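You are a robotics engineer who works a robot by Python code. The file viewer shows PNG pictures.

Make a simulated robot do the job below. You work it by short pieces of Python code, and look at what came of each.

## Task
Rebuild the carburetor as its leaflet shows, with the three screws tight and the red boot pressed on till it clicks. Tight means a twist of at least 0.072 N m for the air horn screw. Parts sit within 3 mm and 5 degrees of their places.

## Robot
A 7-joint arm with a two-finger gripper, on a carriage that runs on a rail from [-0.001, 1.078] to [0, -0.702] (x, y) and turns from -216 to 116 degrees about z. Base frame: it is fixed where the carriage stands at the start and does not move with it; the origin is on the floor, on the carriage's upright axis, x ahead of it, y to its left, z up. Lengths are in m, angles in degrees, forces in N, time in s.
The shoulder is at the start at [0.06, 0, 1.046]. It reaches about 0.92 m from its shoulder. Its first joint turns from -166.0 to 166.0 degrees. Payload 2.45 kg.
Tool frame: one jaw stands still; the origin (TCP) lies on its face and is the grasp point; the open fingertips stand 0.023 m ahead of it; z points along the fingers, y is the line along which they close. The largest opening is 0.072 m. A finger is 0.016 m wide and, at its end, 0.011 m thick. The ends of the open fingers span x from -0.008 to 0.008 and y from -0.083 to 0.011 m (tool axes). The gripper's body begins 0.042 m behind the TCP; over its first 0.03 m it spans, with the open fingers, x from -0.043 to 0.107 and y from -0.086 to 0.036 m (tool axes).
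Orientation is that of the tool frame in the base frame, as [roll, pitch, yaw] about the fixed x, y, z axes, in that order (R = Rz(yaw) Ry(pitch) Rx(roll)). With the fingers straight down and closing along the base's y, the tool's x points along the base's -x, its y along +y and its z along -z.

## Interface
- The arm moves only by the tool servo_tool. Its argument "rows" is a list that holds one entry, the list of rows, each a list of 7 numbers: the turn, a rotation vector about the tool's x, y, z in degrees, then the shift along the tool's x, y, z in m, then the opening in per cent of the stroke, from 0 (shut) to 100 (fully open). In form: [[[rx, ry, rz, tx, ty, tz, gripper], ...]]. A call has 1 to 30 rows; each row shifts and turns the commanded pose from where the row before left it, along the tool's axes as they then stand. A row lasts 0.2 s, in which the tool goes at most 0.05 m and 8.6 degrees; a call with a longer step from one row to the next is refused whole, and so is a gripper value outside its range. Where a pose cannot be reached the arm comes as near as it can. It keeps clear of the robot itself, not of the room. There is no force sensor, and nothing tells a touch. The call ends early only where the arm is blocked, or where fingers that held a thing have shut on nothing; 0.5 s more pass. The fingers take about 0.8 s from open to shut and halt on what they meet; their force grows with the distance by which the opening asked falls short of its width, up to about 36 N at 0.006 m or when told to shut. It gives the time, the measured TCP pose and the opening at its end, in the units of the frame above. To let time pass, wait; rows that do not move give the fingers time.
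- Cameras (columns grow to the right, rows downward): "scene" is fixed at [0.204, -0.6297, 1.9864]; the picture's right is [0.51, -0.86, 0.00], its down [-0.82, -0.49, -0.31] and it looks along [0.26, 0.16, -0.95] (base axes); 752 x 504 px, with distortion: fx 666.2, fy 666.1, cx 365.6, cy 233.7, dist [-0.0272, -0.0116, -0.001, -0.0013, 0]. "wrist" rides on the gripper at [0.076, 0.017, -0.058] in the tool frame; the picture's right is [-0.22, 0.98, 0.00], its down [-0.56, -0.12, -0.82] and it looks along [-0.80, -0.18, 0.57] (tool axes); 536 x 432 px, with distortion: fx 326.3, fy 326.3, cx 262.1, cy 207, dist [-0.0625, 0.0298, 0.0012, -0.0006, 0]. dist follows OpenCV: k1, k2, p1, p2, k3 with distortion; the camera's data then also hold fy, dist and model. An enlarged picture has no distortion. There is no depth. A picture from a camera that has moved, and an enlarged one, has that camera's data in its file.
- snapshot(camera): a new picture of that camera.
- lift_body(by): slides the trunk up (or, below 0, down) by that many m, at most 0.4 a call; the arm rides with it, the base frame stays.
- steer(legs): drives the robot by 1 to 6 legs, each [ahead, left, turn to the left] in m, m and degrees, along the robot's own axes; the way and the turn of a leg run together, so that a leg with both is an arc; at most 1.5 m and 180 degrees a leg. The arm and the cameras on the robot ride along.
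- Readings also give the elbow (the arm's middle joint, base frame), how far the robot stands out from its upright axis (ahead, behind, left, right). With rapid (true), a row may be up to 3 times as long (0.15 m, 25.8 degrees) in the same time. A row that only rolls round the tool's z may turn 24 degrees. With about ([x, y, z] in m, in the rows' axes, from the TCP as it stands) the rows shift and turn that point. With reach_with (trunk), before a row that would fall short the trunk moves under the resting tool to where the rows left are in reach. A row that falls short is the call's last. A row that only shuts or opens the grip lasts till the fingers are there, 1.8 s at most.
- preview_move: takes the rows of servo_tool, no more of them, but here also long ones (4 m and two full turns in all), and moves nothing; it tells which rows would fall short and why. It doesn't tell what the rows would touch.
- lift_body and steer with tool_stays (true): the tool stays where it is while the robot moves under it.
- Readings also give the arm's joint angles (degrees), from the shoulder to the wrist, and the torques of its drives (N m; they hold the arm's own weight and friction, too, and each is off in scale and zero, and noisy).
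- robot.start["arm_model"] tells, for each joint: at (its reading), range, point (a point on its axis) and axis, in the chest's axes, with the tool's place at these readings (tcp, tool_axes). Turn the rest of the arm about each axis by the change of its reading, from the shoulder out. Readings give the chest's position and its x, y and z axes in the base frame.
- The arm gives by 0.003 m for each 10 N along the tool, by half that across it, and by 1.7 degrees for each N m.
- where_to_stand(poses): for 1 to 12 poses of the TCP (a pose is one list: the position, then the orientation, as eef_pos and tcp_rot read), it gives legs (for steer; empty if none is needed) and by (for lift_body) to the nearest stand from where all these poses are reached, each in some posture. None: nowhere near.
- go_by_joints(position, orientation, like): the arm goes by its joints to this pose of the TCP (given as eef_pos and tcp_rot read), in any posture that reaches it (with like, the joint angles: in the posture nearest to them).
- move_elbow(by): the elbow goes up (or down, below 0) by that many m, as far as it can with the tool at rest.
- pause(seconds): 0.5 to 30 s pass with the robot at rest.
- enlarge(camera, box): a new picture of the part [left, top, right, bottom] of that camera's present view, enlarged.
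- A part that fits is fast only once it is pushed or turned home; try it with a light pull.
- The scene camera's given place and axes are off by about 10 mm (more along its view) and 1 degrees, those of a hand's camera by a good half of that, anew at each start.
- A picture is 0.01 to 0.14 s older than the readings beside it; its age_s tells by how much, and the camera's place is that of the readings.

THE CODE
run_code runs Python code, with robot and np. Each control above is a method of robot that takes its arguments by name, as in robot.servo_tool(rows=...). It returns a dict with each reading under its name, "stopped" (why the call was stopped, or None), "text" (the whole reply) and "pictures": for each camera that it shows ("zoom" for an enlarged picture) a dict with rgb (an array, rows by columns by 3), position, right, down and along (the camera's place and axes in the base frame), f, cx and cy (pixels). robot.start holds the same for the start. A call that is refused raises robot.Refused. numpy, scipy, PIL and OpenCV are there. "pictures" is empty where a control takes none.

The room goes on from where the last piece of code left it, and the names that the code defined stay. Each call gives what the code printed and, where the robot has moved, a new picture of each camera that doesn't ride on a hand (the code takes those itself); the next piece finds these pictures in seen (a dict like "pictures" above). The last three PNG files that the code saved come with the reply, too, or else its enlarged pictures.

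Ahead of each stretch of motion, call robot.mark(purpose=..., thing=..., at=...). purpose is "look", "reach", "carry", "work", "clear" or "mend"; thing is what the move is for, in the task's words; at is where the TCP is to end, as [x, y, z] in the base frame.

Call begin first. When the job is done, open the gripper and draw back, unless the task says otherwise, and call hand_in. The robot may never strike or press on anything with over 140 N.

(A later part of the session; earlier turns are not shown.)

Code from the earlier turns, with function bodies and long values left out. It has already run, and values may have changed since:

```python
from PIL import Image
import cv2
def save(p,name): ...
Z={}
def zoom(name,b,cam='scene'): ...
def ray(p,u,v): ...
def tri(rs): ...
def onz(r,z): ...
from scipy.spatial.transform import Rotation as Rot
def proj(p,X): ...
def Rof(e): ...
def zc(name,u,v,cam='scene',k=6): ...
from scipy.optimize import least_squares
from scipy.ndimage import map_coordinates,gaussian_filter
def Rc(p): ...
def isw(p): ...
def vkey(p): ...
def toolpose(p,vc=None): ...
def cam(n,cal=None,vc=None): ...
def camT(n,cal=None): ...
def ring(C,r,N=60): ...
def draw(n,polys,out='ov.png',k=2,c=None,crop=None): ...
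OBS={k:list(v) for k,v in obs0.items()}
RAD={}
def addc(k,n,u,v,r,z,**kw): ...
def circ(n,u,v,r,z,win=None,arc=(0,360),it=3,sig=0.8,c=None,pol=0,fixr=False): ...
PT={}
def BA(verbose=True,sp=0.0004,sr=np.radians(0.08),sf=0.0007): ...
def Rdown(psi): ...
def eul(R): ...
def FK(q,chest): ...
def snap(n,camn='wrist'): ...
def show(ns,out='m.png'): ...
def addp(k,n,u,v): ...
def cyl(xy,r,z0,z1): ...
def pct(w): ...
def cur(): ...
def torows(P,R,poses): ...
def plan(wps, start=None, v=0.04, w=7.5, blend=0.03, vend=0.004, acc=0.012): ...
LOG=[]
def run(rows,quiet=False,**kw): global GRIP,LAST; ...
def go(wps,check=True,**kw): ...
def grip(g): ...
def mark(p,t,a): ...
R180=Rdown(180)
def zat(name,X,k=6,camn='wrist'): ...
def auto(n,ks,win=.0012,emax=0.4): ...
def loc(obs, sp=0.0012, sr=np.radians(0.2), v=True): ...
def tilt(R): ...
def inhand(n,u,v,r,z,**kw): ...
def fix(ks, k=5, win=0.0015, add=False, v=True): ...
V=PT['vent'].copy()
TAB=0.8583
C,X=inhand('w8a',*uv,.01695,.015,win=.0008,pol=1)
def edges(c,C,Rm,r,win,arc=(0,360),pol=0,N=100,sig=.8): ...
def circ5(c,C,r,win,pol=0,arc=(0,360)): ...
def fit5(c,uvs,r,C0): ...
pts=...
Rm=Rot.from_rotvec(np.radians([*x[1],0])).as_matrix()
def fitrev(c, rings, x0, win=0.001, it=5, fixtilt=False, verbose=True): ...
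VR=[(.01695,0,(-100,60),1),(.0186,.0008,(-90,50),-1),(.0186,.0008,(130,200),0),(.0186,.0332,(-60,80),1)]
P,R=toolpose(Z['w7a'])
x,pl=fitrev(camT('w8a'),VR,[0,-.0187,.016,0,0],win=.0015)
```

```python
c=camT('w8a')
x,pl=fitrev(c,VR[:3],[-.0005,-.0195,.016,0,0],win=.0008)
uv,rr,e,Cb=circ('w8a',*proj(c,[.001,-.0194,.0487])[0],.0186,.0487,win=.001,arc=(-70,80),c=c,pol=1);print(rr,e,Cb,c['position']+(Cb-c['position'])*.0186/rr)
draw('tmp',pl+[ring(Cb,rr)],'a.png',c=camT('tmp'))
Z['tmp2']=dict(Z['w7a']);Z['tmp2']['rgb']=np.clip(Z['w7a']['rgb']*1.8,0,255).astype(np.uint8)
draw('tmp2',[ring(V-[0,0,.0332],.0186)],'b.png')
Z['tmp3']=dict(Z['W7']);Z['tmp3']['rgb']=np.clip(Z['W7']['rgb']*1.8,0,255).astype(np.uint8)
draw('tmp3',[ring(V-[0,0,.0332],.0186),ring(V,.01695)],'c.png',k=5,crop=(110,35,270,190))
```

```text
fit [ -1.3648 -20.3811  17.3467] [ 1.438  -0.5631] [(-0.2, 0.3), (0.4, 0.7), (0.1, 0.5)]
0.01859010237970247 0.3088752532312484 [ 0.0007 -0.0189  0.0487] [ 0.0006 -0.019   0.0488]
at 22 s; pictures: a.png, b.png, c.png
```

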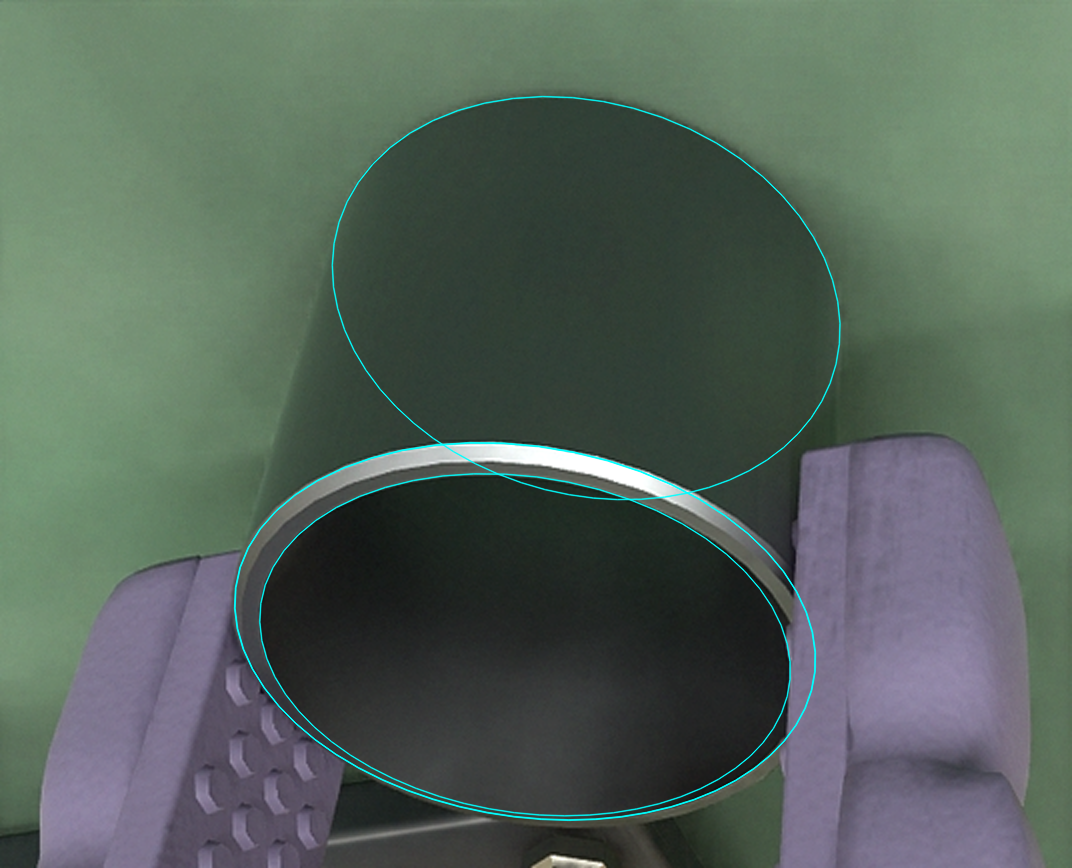

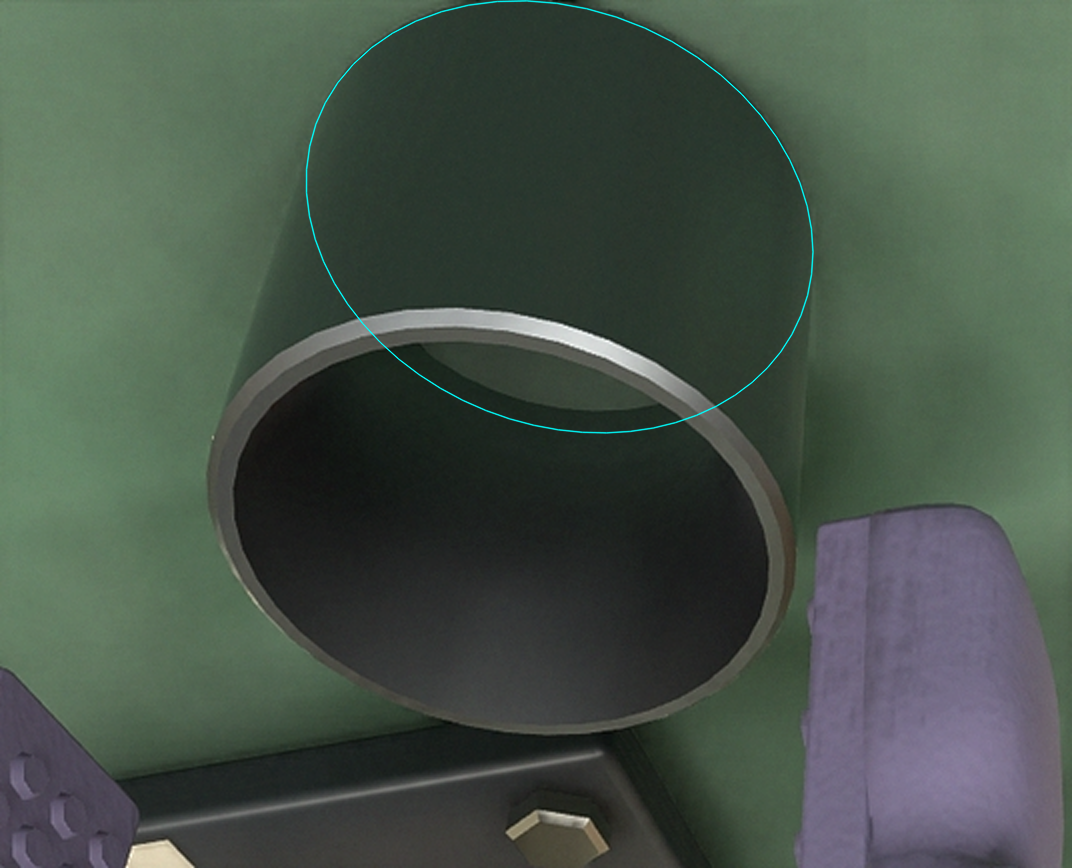

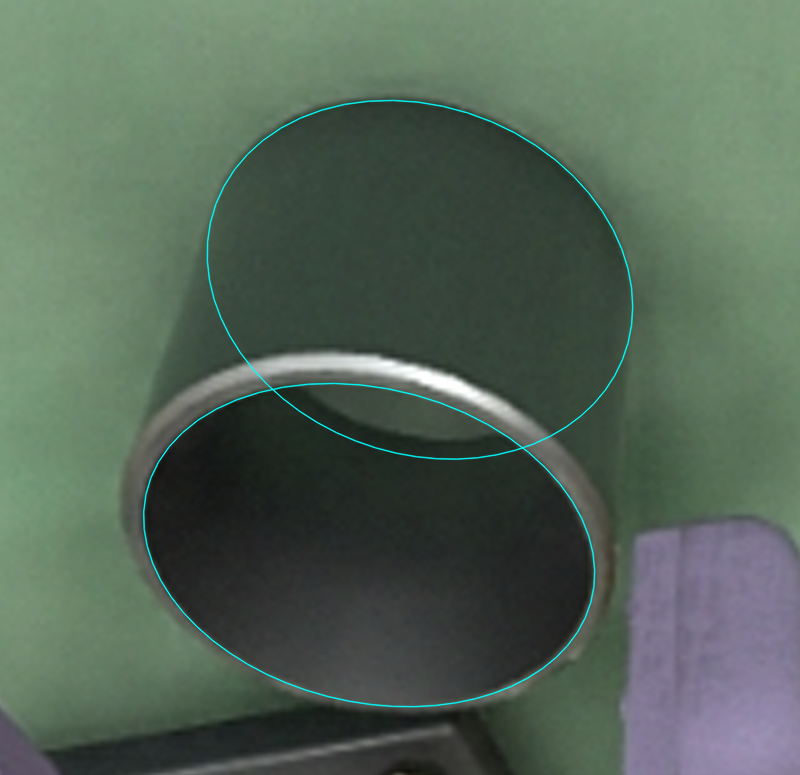

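```python
V=np.array([.4637,-.3068,.8923]);GRIP=pct(.03)
T=np.array([V[0],V[1]+.0186+.003,V[2]+.023+.004]);mark('mend','venturi',T-[0,.002,.019])
go([(T+[0,0,.035],R180,pct(.049)),(T,R180,None)])
zat('w11',V-[0,0,.012],2.8);c=camT('w11');P,R=cur()
C,nn,e=circ5(c,R.T@(V-P),.01695,.002,1);print(C,nn,e,R.T@(V-P))
P,R=loc([('w11',*proj(c,C)[0],V)]);print(P,tilt(R))
assert e<.4
T=np.array([V[0],V[1]+.0186+.0005,V[2]+.023-.0155])
go([(T+[0,.0012,.012],R180,None,.008),(T,R180,pct(.045),.006)])
zc('w12',190,160,'wrist',2.6);print(circ5(camT('w12'),np.array([0,-.0191,.0075]),.01695,.0015,1,arc=(120,400)))
grip(pct(.0325))
zc('w13',190,160,'wrist',2.6);print(circ5(camT('w13'),np.array([0,-.0187,.0075]),.01695,.0015,1,arc=(120,400)))
```

```text
5 rows t 23.2 [0.4634, -0.2875, 0.9203] [179.9, 0.1, 179.8] open 0.049 q [-3.8, 30.6, 8.9, 124.3, -17.8, 29.8, 13.3] tau [0.53, -18.94, 0.18, -4.63, -0.14, 0.14, 0.08]
[ 0.0019 -0.0202  0.0279] [ 0.0013 -0.003   1.    ] 0.10495809002957603 [ 0.0017 -0.0205  0.0278]
loc [ 0.1256 -0.1828  0.2139] [-0.0046 -0.0015  0.0014] res 0.02
[ 0.4655 -0.2865  0.9203] [  0.1464   0.0522 179.9274]
4 rows t 24.4 [0.4608, -0.2886, 0.9002] [179.9, 0.1, 179.8] open 0.0453 q [-4.6, 33.0, 7.8, 125.4, -17.5, 25.6, 15.0] tau [0.46, -19.0, 0.19, -4.23, -0.13, 0.15, 0.1]
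(array([-0.0003, -0.019 ,  0.0065]), array([-0.0181, -0.0082,  0.9998]), np.float64(0.3301160845750383))
1 rows t 25.2 [0.4607, -0.2887, 0.9002] [179.9, 0.1, 179.8] open 0.0365 q [-4.6, 33.0, 7.8, 125.4, -17.5, 25.6, 15.0] tau [0.82, -19.07, 0.47, -4.35, -0.13, 0.14, 0.05]
(array([ 0.0015, -0.0178,  0.0059]), array([ 0.0622, -0.0059,  0.998 ]), np.float64(0.887047657037234))
at 25 s; pictures: scene, w11.png, w12.png, w13.png
```

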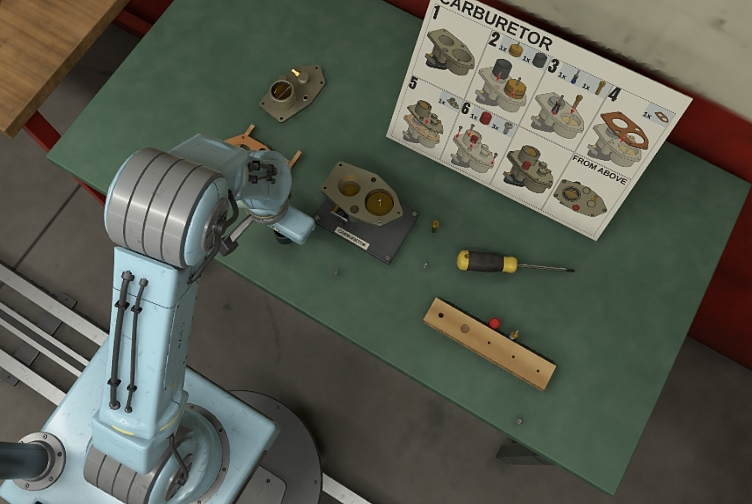

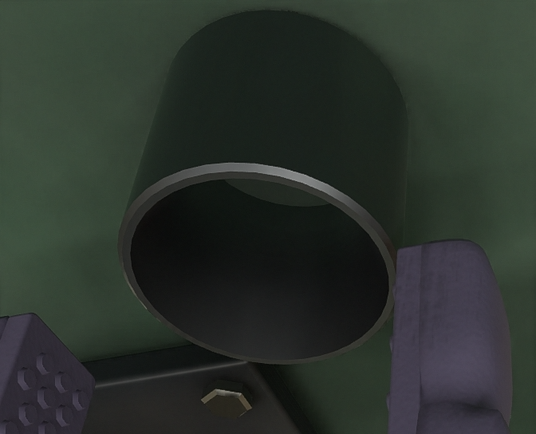

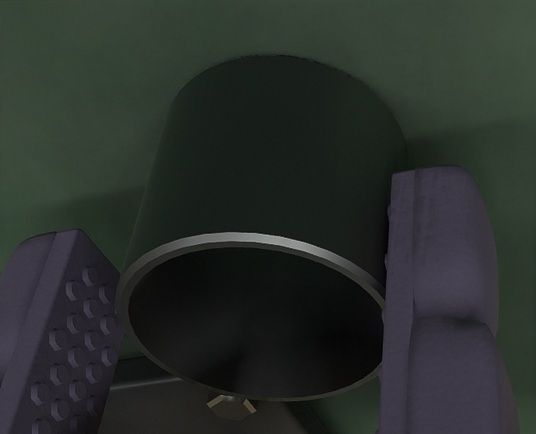

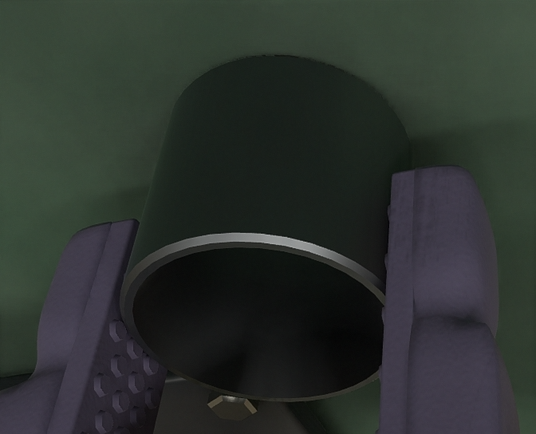

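```python
VR2=[(.01695,0,(-100,55),1),(.0186,.0008,(-90,50),-1),(.0186,.0332,(-60,60),1)]
x0,_=fitrev(camT('w13'),VR2,[-.0003,-.0185,.0066,0,0],win=.0006)
P,R=cur();DECK=PT['b_vent'][2]
T=np.r_[PT['b_vent'][:2],DECK+.034+.006]-R180@x0[:3]
mark('carry','venturi',T-[0,0,.022])
go([(P+[0,0,.008],None,None,.004)])
zc('w14',190,160,'wrist',2.6);x1,_=fitrev(camT('w14'),VR2,x0,win=.0006)
assert np.linalg.norm(x1[:3]-x0[:3])<.0008 and np.abs(x1[3:]-x0[3:]).max()<.02
go([([P[0]+.005,P[1]-.003,T[2]-.01],R180,None),(T+[-.04,.025,.02],R180,None),(T+[0,0,.012],R180,None),(T,R180,None)],blend=.05,v=.03,acc=.008)
zc('w15',190,160,'wrist',2.6);x,_=fitrev(camT('w15'),VR2,x1,win=.0006)
P,R=fix(['b_h2','b_h3','b_h1'],add=True);print(P,tilt(R));F=P+R@x[:3];ax=R@Rot.from_rotvec([*x[3:],0]).as_matrix()[:,2]
print('top',F,'bottom',F+ax*.034,'bore',PT['b_vent'])
zc('s9',362,193);draw('s9',[ring(F,.01695),ring(F+ax*.0332,.0186)],'a.png',crop=(150,50,500,330),k=3)
```

```text
fit [ -0.1076 -17.9077   5.934 ] [ 0.9037 -0.8767] [(0.0, 0.4), (-0.4, 1.2), (0.0, 0.3)]
2 rows t 25.9 [0.4595, -0.288, 0.9079] [179.9, 0.1, 179.8] open 0.0365 q [-4.3, 31.9, 8.2, 125.3, -17.5, 26.9, 14.3] tau [1.27, -18.97, 0.7, -4.86, -0.16, 0.26, 0.02]
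fit [  0.0132 -17.5941   5.5157] [ 1.2652 -0.5432] [(0.5, 1.0), (-0.4, 1.3), (-0.3, 0.8)]
11 rows t 28.6 [0.5627, -0.3643, 1.0149] [-179.8, -0.1, 179.9] open 0.0365 q [6.6, 29.9, 9.4, 101.6, -21.7, 57.5, -9.5] tau [0.42, -20.58, 0.59, -7.6, -0.17, 0.07, 0.08]
fit [ -0.4963 -18.2411   6.2209] [-0.1709  1.341 ] [(-0.2, 0.4), (0.1, 0.4), (0.1, 1.2)]
b_h2 r 0.00225 e 0.13 [-0.39 -0.53  0.  ] 
b_h3 r 0.00225 e 0.17 [ 0.03 -0.16  0.  ] 
b_h1 r 0.00228 e 0.10 [0.07 0.02 0.  ] 
loc [0.2062 0.4998 0.1102] [ 0.0491 -0.0436  0.0328] res 0.18
[ 0.564  -0.364   1.0142] [  -0.192    -0.1642 -179.9791]
top [ 0.5644 -0.3823  1.008 ] bottom [ 0.5635 -0.3823  0.974 ] bore [ 0.5633 -0.3822  0.9682]
at 29 s; pictures: scene, w15.png, s9.png, a.png
```

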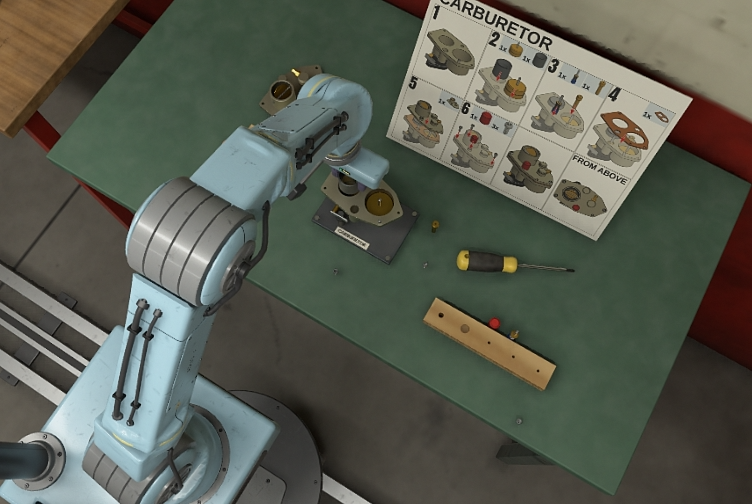

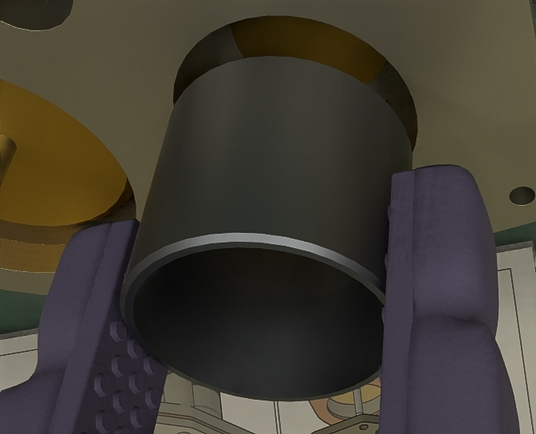

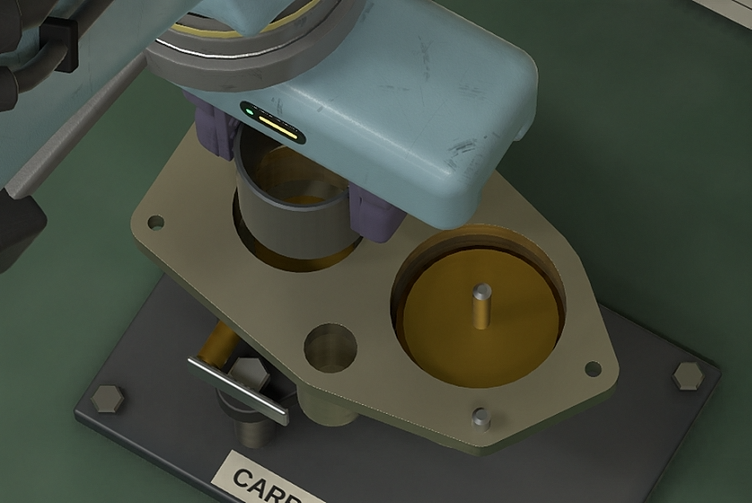

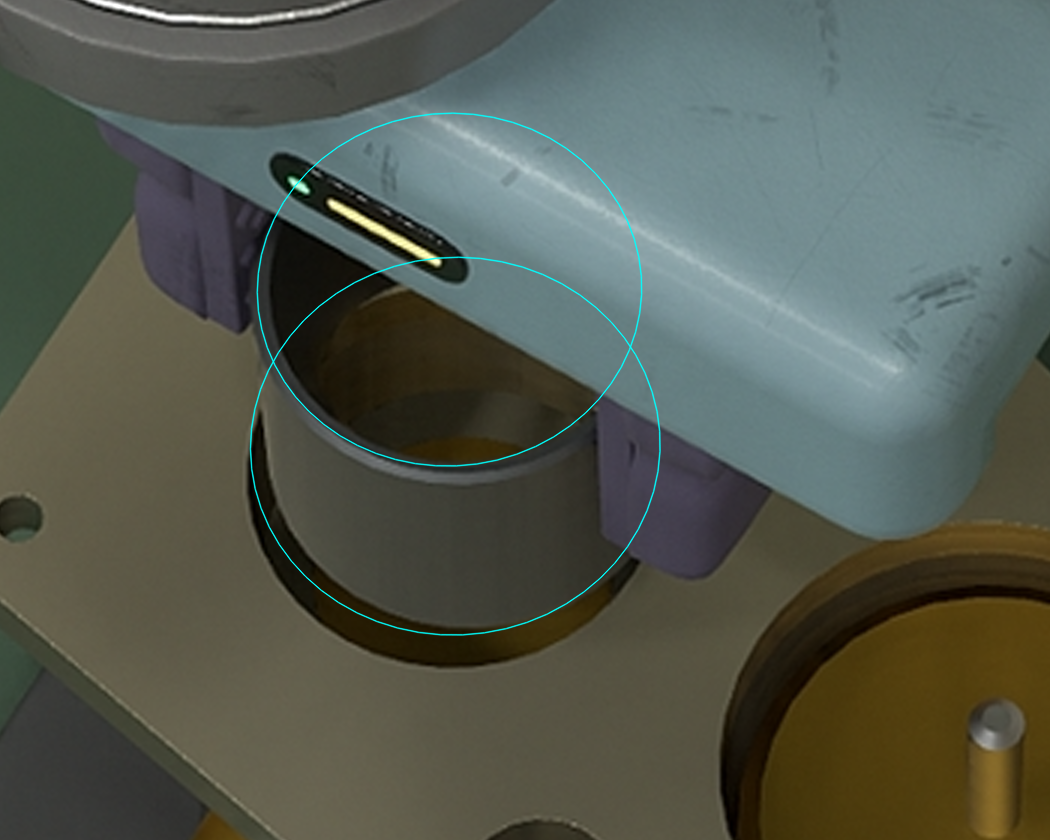

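```python
def fitrev2(views,x0,win=.001,it=6,stilt=None):
    # base frame; views: (picture, rings); rings (r, depth below the top, arc, pol)
    x=np.array(x0,float);items=[(cam(n),)+tuple(r) for n,rs in views for r in rs]
    for k in range(it):
        Rm=Rot.from_rotvec([x[3],x[4],0]).as_matrix()
        Ds=[edges(c,x[:3]-Rm[:,2]*h,Rm,r,max(win,3*np.linalg.norm(x[:3]-c['position'])/c['f']),arc,pol,N=max(12,int((arc[1]-arc[0])/4))) for c,r,h,arc,pol in items]
        def res(x,sep=False):
            nn=Rot.from_rotvec([x[3],x[4],0]).as_matrix()[:,2];o=[]
            for (c,r,h,arc,pol),(D,px) in zip(items,Ds):
                C=x[:3]-nn*h;t=((C-c['position'])@nn)/(D@nn);o.append((np.linalg.norm(c['position']+D*t[:,None]-C,axis=1)-r)/px)
            if sep: return o
            return np.concatenate(o+[(x[3:]-np.array(x0[3:]))/(stilt or 1)])
        f=least_squares(res,x,loss='soft_l1',f_scale=.7,x_scale=[1e-4]*3+[.01]*2);x=f.x;win*=.7
    Rm=Rot.from_rotvec([x[3],x[4],0]).as_matrix()
    print('fit',x[:3],'axis lean',np.degrees(Rm[:2,2]),[(round(float(np.median(o)),1),round(float(np.median(np.abs(o))),1)) for o in res(x,True)])
    return x,Rm[:,2],[ring([0,0,-h],r)@Rm.T+x[:3] for c,r,h,a,p in items]
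xx,ax,pl=fitrev2([('w15',[(.01695,0,(125,280),1),(.0186,.0008,(130,270),-1),(.0186,.0332,(125,240),0),(.0186,.0008,(-60,10),1)]),('s9',[(.01695,0,(140,250),1),(.0186,.0332,(150,250),-1)])],np.r_[F+[.001,-.0006,-.0008],0,0],win=.0007)
print('foot',xx[:3]-ax*.034,'bore',PT['b_vent'],'tool',R.T@(xx[:3]-P))
draw('s9',pl,'a.png',crop=(150,50,500,330),k=3);draw('w15',pl+[ring(PT['b_vent'],.019),ring(PT['b_bowl'],.024)],'b.png')
```

```text
fit [ 0.5647 -0.3825  1.0082] axis lean [0.0718 0.5589] [(-0.2, 0.3), (-0.1, 0.2), (0.7, 0.7), (0.3, 0.4), (1.4, 2.7), (-0.2, 0.8)]
foot [ 0.5646 -0.3828  0.9742] bore [ 0.5633 -0.3822  0.9682] tool [-0.0007 -0.0184  0.006 ]
at 29 s; pictures: a.png, b.png
```

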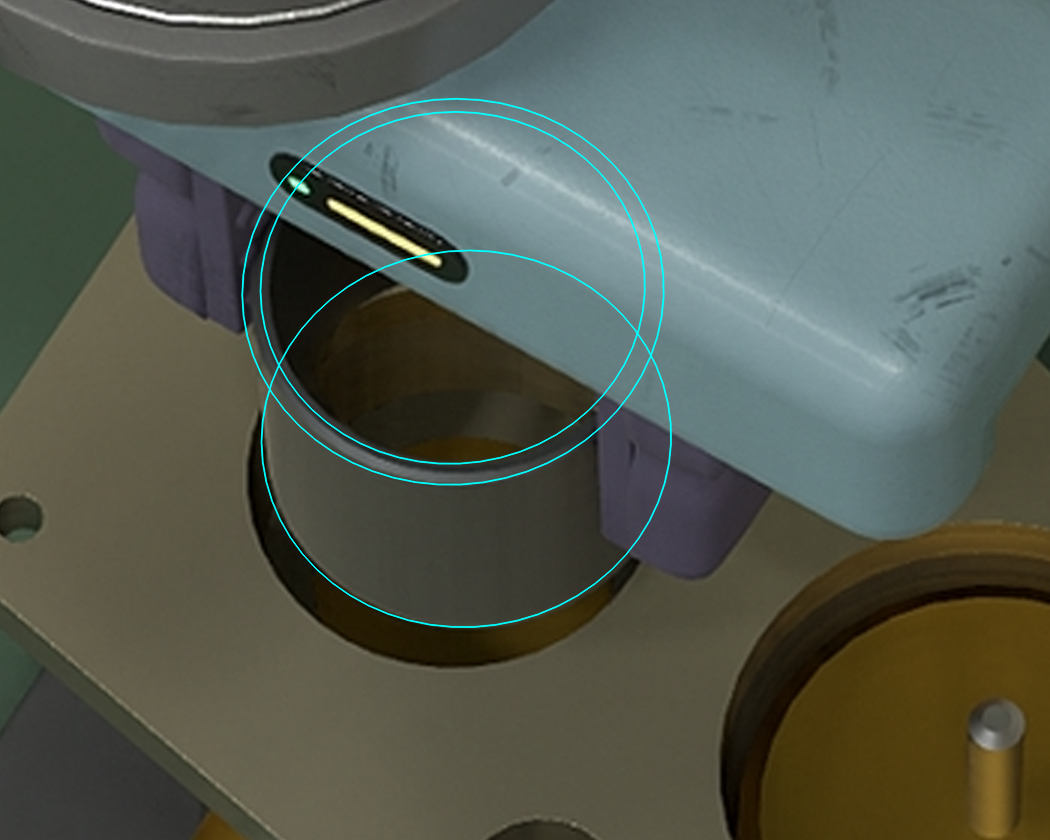

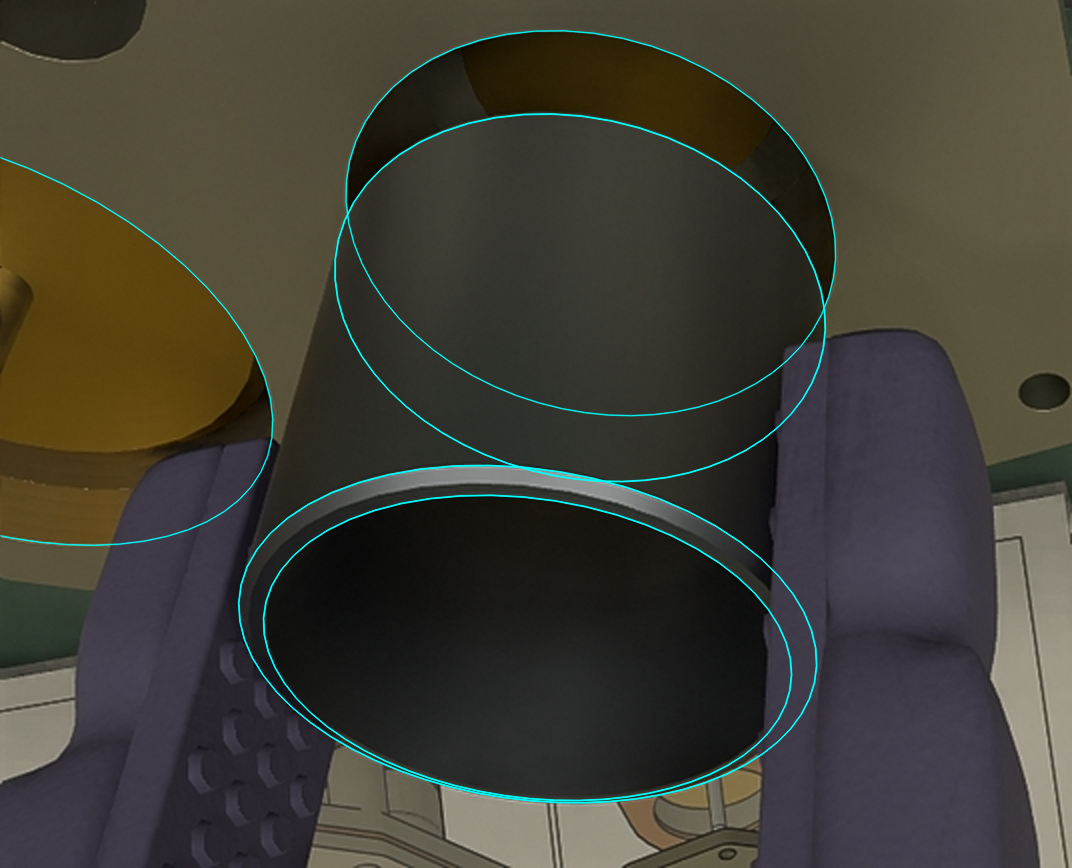

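```python
def tric(views,C,r,win=.0008):
    for it in range(3):
        rs=[]
        for n,arc,pol in views:
            c=cam(n);uv,rr,e,C1=circ(n,*proj(c,C)[0],r,C[2],win=max(win/(1+it),3*np.linalg.norm(C-c['position'])/c['f']),arc=arc,pol=pol,fixr=True);rs.append(ray(c,*uv))
            if it==2: print('  ',n,'e %.2f'%e)
        C,err=tri(rs)
    print(C,np.round(np.array(err)*1000,2));return C
top=tric([('w15',(125,280),1),('s9',(125,255),1)],xx[:3]+np.array([.72,-.39,-.57])*.001,.01695)
foot=tric([('w15',(125,240),0),('s9',(150,250),-1)],top-[0,0,.0332],.0186)
print(R.T@(top-P),PT['b_vent'])
```

```text
w15 e 0.36
   s9 e 0.36
[ 0.5651 -0.3832  1.0073] [0.44 0.44]
   w15 e 0.19
   s9 e 0.07
[ 0.5651 -0.3831  0.9741] [0.03 0.03]
[-0.0011 -0.0192  0.0069] [ 0.5633 -0.3822  0.9682]
at 29 s; pictures: none, as the robot has not moved
```

```python
P,R=cur();d=np.r_[(PT['b_vent']-foot)[:2],0];T=P+d+[0,0,-.0215];mark('carry','venturi',T)
go([(P+d+[0,0,-.002],None,None,.003),(P+d+[0,0,-.010],None,None,.003),(T,None,None,.006)],vend=.002,blend=.001)
zc('w16',190,160,'wrist',2.6);x2,_=fitrev(camT('w16'),VR2[:2],x,win=.0006)
P,R=fix(['b_h2','b_h3','b_h1','b_pump'],add=True);print(P,T,tilt(R))
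```

```text
6 rows t 30.3 [0.5601, -0.3633, 0.9942] [-179.9, -0.1, 179.9] open 0.0365 q [6.4, 31.4, 9.1, 103.3, -21.0, 53.6, -7.8] tau [1.06, -20.2, 0.76, -6.71, -0.18, 0.27, 0.0]
fit [ -0.5204 -18.2259   6.0915] [-0.2146  0.8017] [(-0.1, 0.3), (0.1, 0.3)]
b_h2 r 0.00228 e 0.15 [1.52 0.43 0.  ] 
b_h3 out of view
b_h1 r 0.00228 e 0.14 [-0.02  0.03  0.  ] 
b_pump r 0.00724 e 0.26 [ 0.01 -0.09  0.  ] 
loc [-0.5108 -0.5666 -0.7947] [ 0.0113 -0.0079  0.0214] res 0.12
[ 0.5621 -0.363   0.9931] [ 0.5621 -0.3632  0.9927] [  -0.1139   -0.1308 -179.9948]
at 30 s; pictures: scene, w16.png
```

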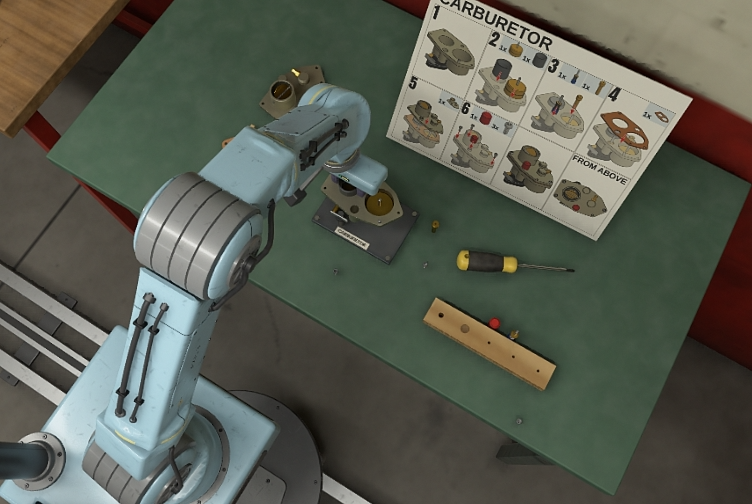

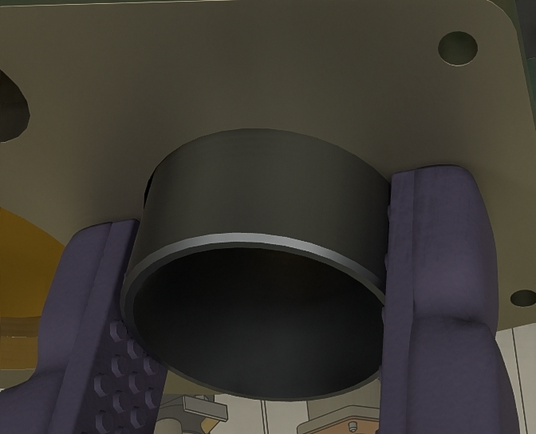

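```python
P,R=cur();mark('clear','venturi',P+[0,.001,0])
run([[0,0,0,0,.0003,0,pct(.042)],[0,0,0,0,.0008,0,pct(.042)]])
P,R=fix(['b_h2','b_h1','b_pump'],v=False)
zc('w17',190,140,'wrist',2.6);C=PT['b_vent']+[0,0,.010]
print(circ('w17',*proj(cam('w17'),C)[0],.01695,C[2],win=.0015,pol=1,arc=(125,280),fixr=True))
draw('w17',[ring(C,.01695)],'a.png')
pp=PT['pump_top'];print(pp)
draw('w2b',[ring([pp[0],pp[1],z],r) for z,r in [(pp[2]-.001,.0025),(pp[2]-.021,.007),(TAB+.012,.007)]],'b.png',k=4,crop=(60,220,310,380))
pp=PT['tube'];print(pp)
draw('w5a',[ring([pp[0],pp[1],z],r) for z,r in [(pp[2]-.001,.006),(pp[2]-.010,.006),(TAB,.0038)]],'c.png',k=6,crop=(0,30,140,170))
```

```text
2 rows t 31.2 [0.56, -0.3632, 0.9942] [-179.9, 0.0, 179.9] open 0.0426 q [6.4, 31.4, 9.2, 103.4, -20.9, 53.5, -7.8] tau [-0.21, -20.02, 0.93, -5.68, -0.02, 0.33, 0.03]
loc [-0.422  -0.6621 -0.7898] [ 0.0179 -0.0065  0.0315] res 0.17
(array([266.8803, 332.091 ]), 0.01695, np.float64(0.7818214732253492), array([ 0.5623, -0.3825,  0.9782]))
[ 0.5052 -0.7317  0.9113]
[ 0.6039 -0.528   0.896 ]
at 31 s; pictures: scene, a.png, b.png, c.png
```

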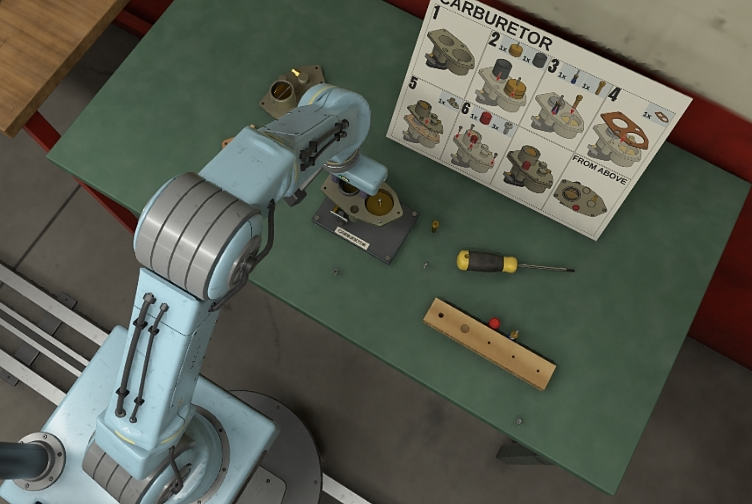

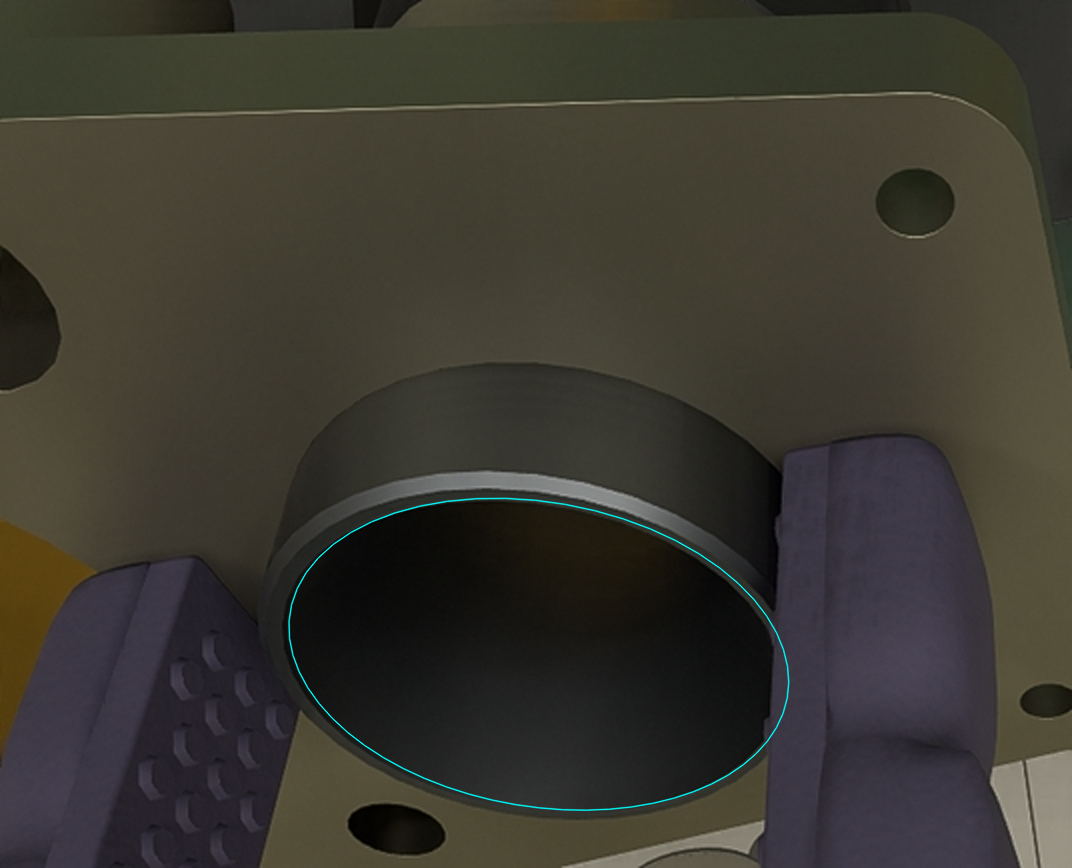

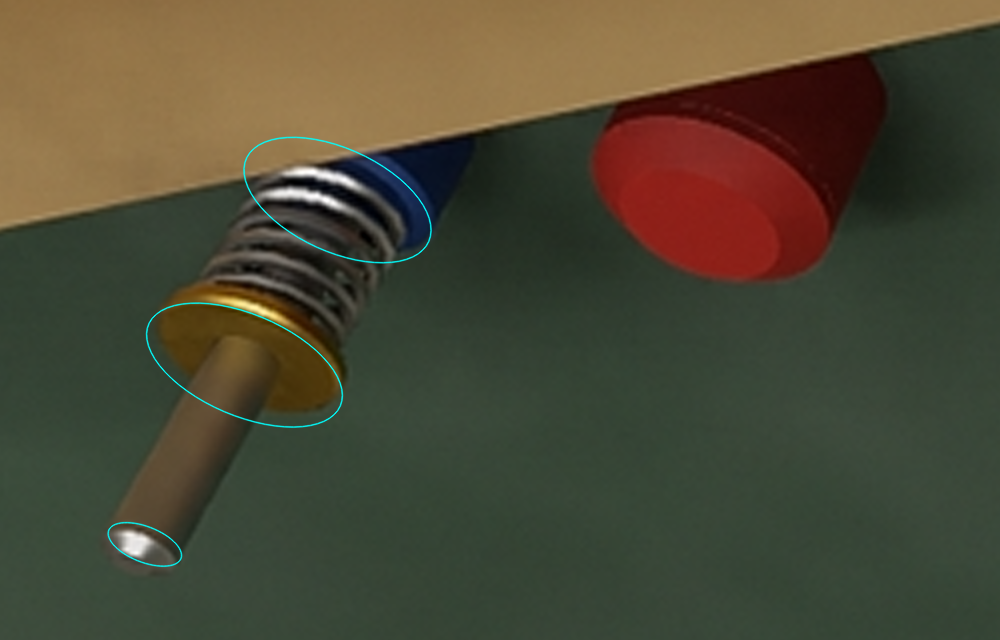

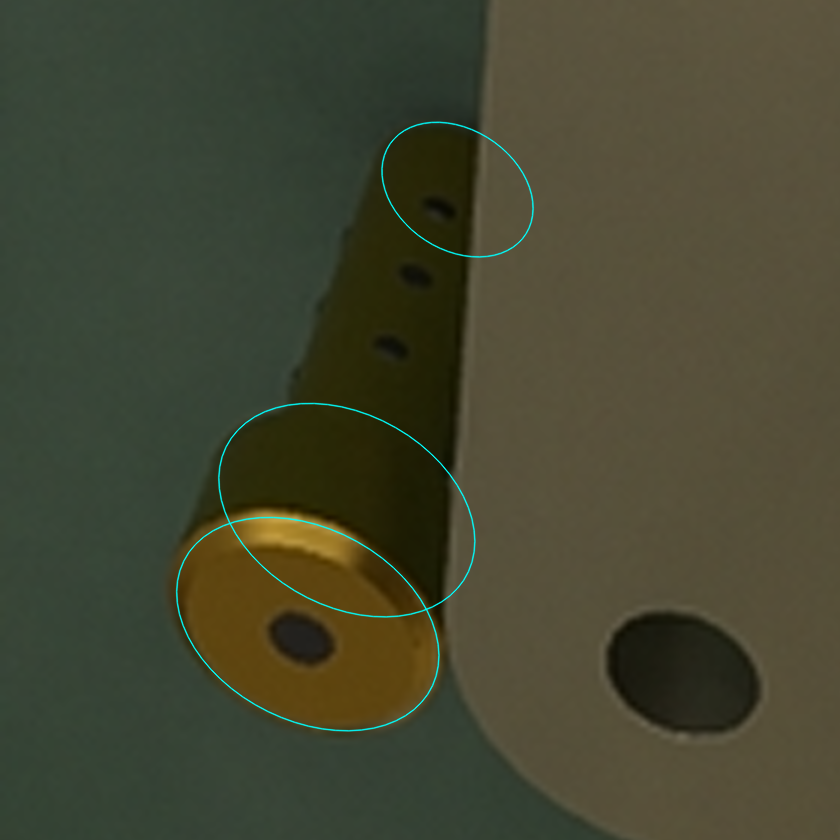

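```python
P,R=cur();pp=PT['pump_top'].copy();T=np.array([pp[0],pp[1]+.0025+.004,pp[2]+.023+.007]);mark('reach','pump plunger',T-[0,.003,.024])
go([(P+[0,.001,.034],R180,None),([.535,-.54,1.027],R180,pct(.02)),(T+[0,0,.03],R180,None),(T,R180,None)],blend=.04)
snap('W18');zat('w18',pp-[0,0,.022],4);zat('s18',pp,camn='scene');print(cur())
```

```text
14 rows t 34.4 [0.5039, -0.7266, 0.9417] [180.0, -0.1, 179.8] open 0.0203 q [43.4, 43.7, 6.6, 89.2, -21.0, 55.4, -49.0] tau [0.31, -24.78, 0.34, -7.19, -0.14, 0.02, 0.08]
(array([ 0.503 , -0.7251,  0.9412]), array([[-1.    , -0.0002, -0.001 ],
       [-0.0002,  1.    ,  0.0008],
       [ 0.001 ,  0.0008, -1.    ]]))
at 34 s; pictures: scene, W18.png, w18.png, s18.png
```

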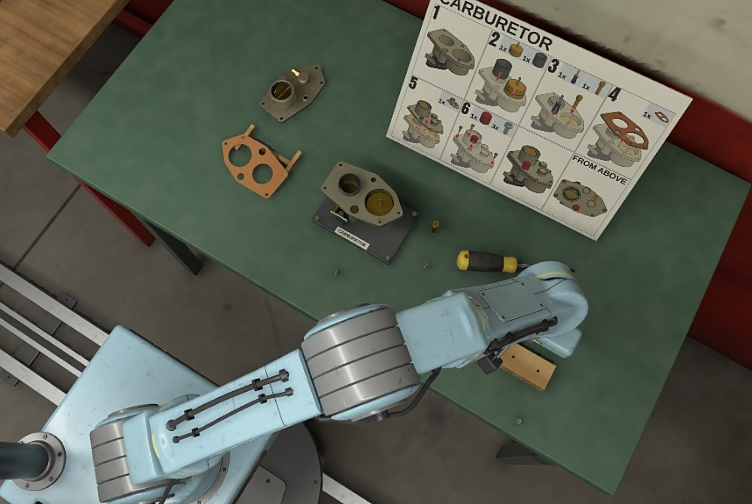

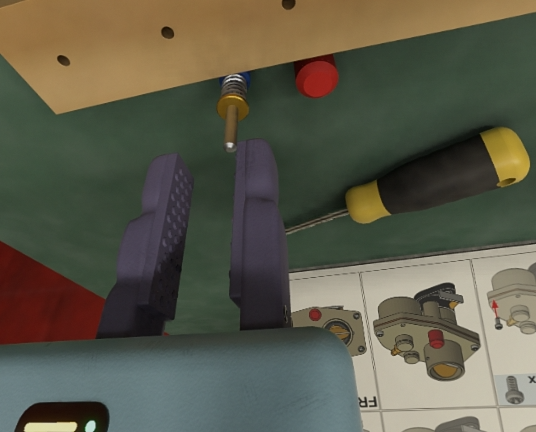

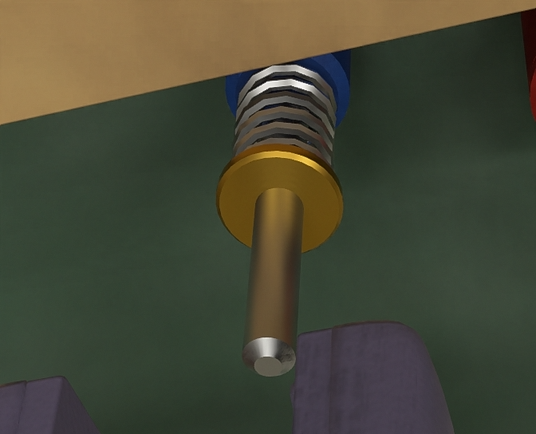

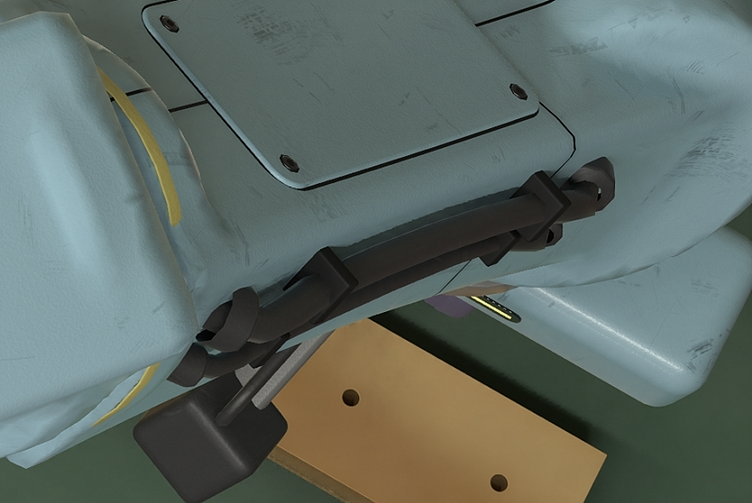

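```python
RAD.update(r3=.0023,r4=.0023,r5=.0023)
P,R=fix(['r4','r5'],add=True)
addp('pump_top','w18',267,365);addp('pump_top','w2b',94,359.5);addp('pump_top','S_pump',477,260.5)
zat('w18b',PT['boot'],6);zc('w18c',440,180,'wrist',2.7);zc('s18b',362,193)
for n in ['w18b','S_pump','w2b','w1c']:
    addc('boot',n,*proj(cam(n),PT['boot'])[0],.006,PT['boot'][2],win=.0012,pol=-1)
BA(False,sp=.0012,sr=np.radians(.2))
for k in ['pump_top','boot','b_pump','r4','tube']: print(k,PT[k])
P,R=cur();pp=PT['pump_top'].copy();print(P,R.T@(pp-P))
w=tric([('w18',(90,270),0),('S_pump',(60,270),0),('w2b',(0,360),0)],np.r_[pp[:2],.888],.0062,win=.0005)
draw('w18',[ring(w,.0062),ring(pp-[0,0,.0012],.0025),ring([pp[0],pp[1],TAB+.012],.0068)],'a.png')
```

```text
r4 r 0.00234 e 0.14 [-1.28  1.72  0.  ] 
r5 r 0.00236 e 0.12 [-0.03 -0.48  0.  ] 
loc [ 1.3195 -1.7618 -0.2567] [-0.0011 -0.039   0.0758] res 0.27
boot w18b [269.5 235. ] r 0.00613 e 0.17 [ 0.5103 -0.6959  0.8762]
boot S_pump [345.1 206.2] r 0.00603 e 0.06 [ 0.5093 -0.6962  0.8762]
boot w2b [234.3 275.8] r 0.00618 e 0.22 [ 0.5102 -0.6981  0.8762]
boot w1c [402. 221.] r 0.00647 e 1.19 [ 0.5088 -0.6955  0.8762]
cost 73.28794081815028 n 191
  big w1c boot [-0.5238  2.5876]
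  finger 0.0008148884485848653
  finger 0.0005673962018538964
  finger 0.0007016838027920085
  finger 0.000538587872871828
  finger 0.0009022578472116195
s [ 11.4809  -0.3939 -15.0875] [ 0.8431 -0.6121  0.0943] +- [3.0314 1.9662 1.8837] [0.0981 0.1571 0.1047]
w [4.7262 8.4298 0.1319] [-0.3627 -0.0121  0.1306] +- [1.0422 0.82   1.063 ] [0.0931 0.1142 0.1236]
pump_top [ 0.5047 -0.7313  0.9121]
boot [ 0.5083 -0.6956  0.8781]
b_pump [ 0.5321 -0.4102  0.9685]
r4 [ 0.4737 -0.7475  0.8784]
tube [ 0.6035 -0.5278  0.8964]
[ 0.504  -0.7263  0.9408] [-0.0007 -0.005   0.0287]
   w18 e 0.58
   S_pump e 0.40
   w2b e 0.91
[ 0.5043 -0.7312  0.8892] [0.23 0.42 0.62]
at 34 s; pictures: w18c.png, s18b.png, a.png
```

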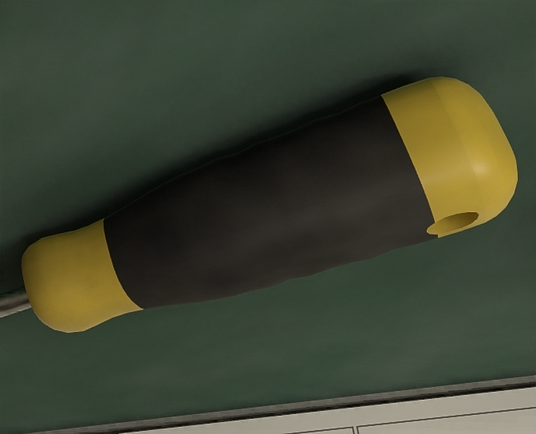

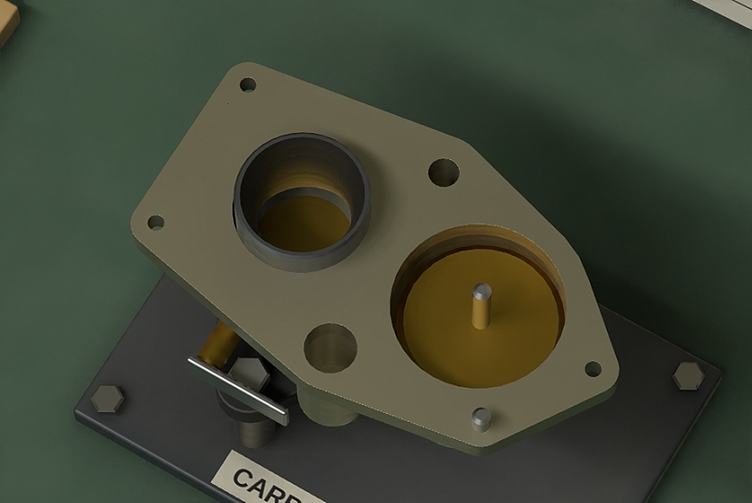

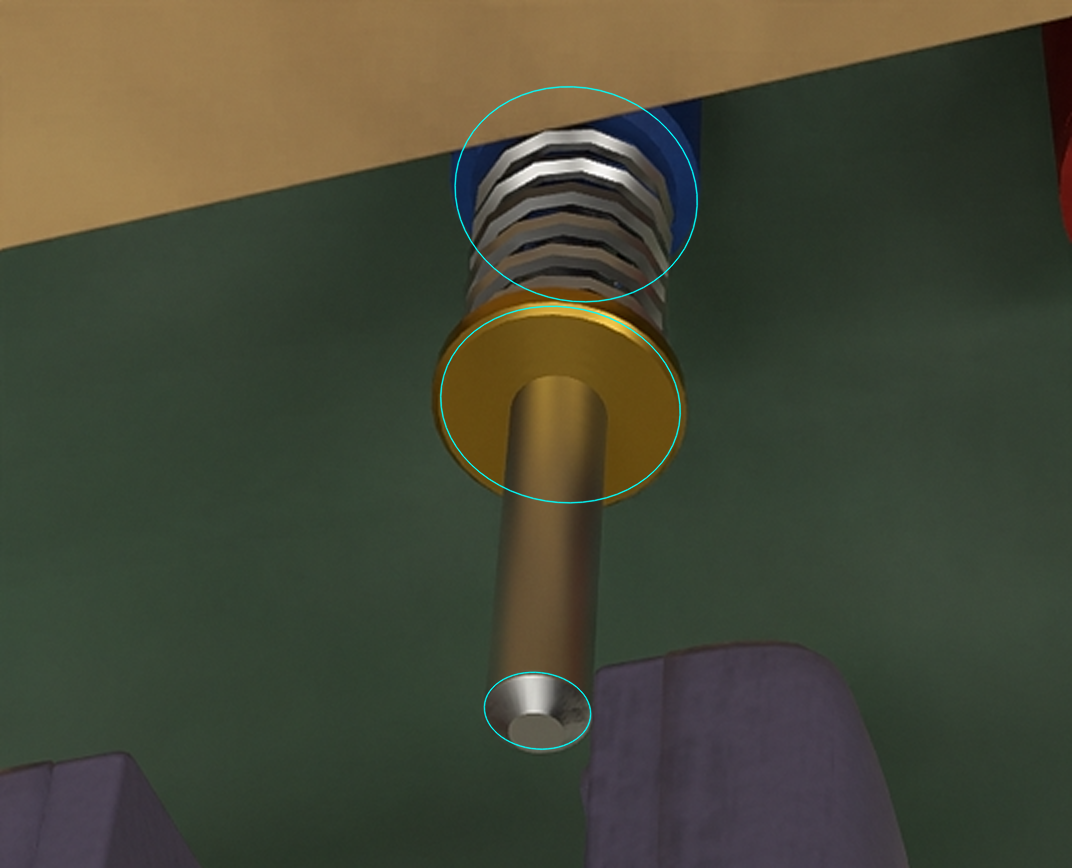

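```python
OBS['boot']=[o for o in OBS['boot'] if o[0] not in('w1c','w0c')];TAB=PT['vent'][2]-.034;print(TAB)
T=np.array([pp[0],pp[1]+.0025+.001,pp[2]+.023-.016]);mark('reach','pump plunger',T)
go([(T+[0,.001,.012],R180,None,.008),(T,R180,pct(.013),.006)])
zc('w19',232,150,'wrist',4)
grip(0)
zc('w20',232,150,'wrist',4);show(['w19','w20'])
```

```text
0.8586000967718302
4 rows t 35.5 [0.5038, -0.7273, 0.9192] [180.0, -0.2, 179.7] open 0.0128 q [43.3, 45.7, 6.4, 89.5, -20.5, 52.8, -48.0] tau [0.97, -25.74, 0.47, -7.03, -0.13, 0.02, 0.06]
1 rows t 36.3 [0.5037, -0.7273, 0.9194] [180.0, -0.1, 179.7] open 0.0049 q [43.3, 45.7, 6.4, 89.5, -20.5, 52.8, -48.0] tau [0.94, -25.3, 0.71, -7.35, -0.19, 0.09, 0.04]
at 36 s; pictures: scene, w19.png, w20.png, m.png
```

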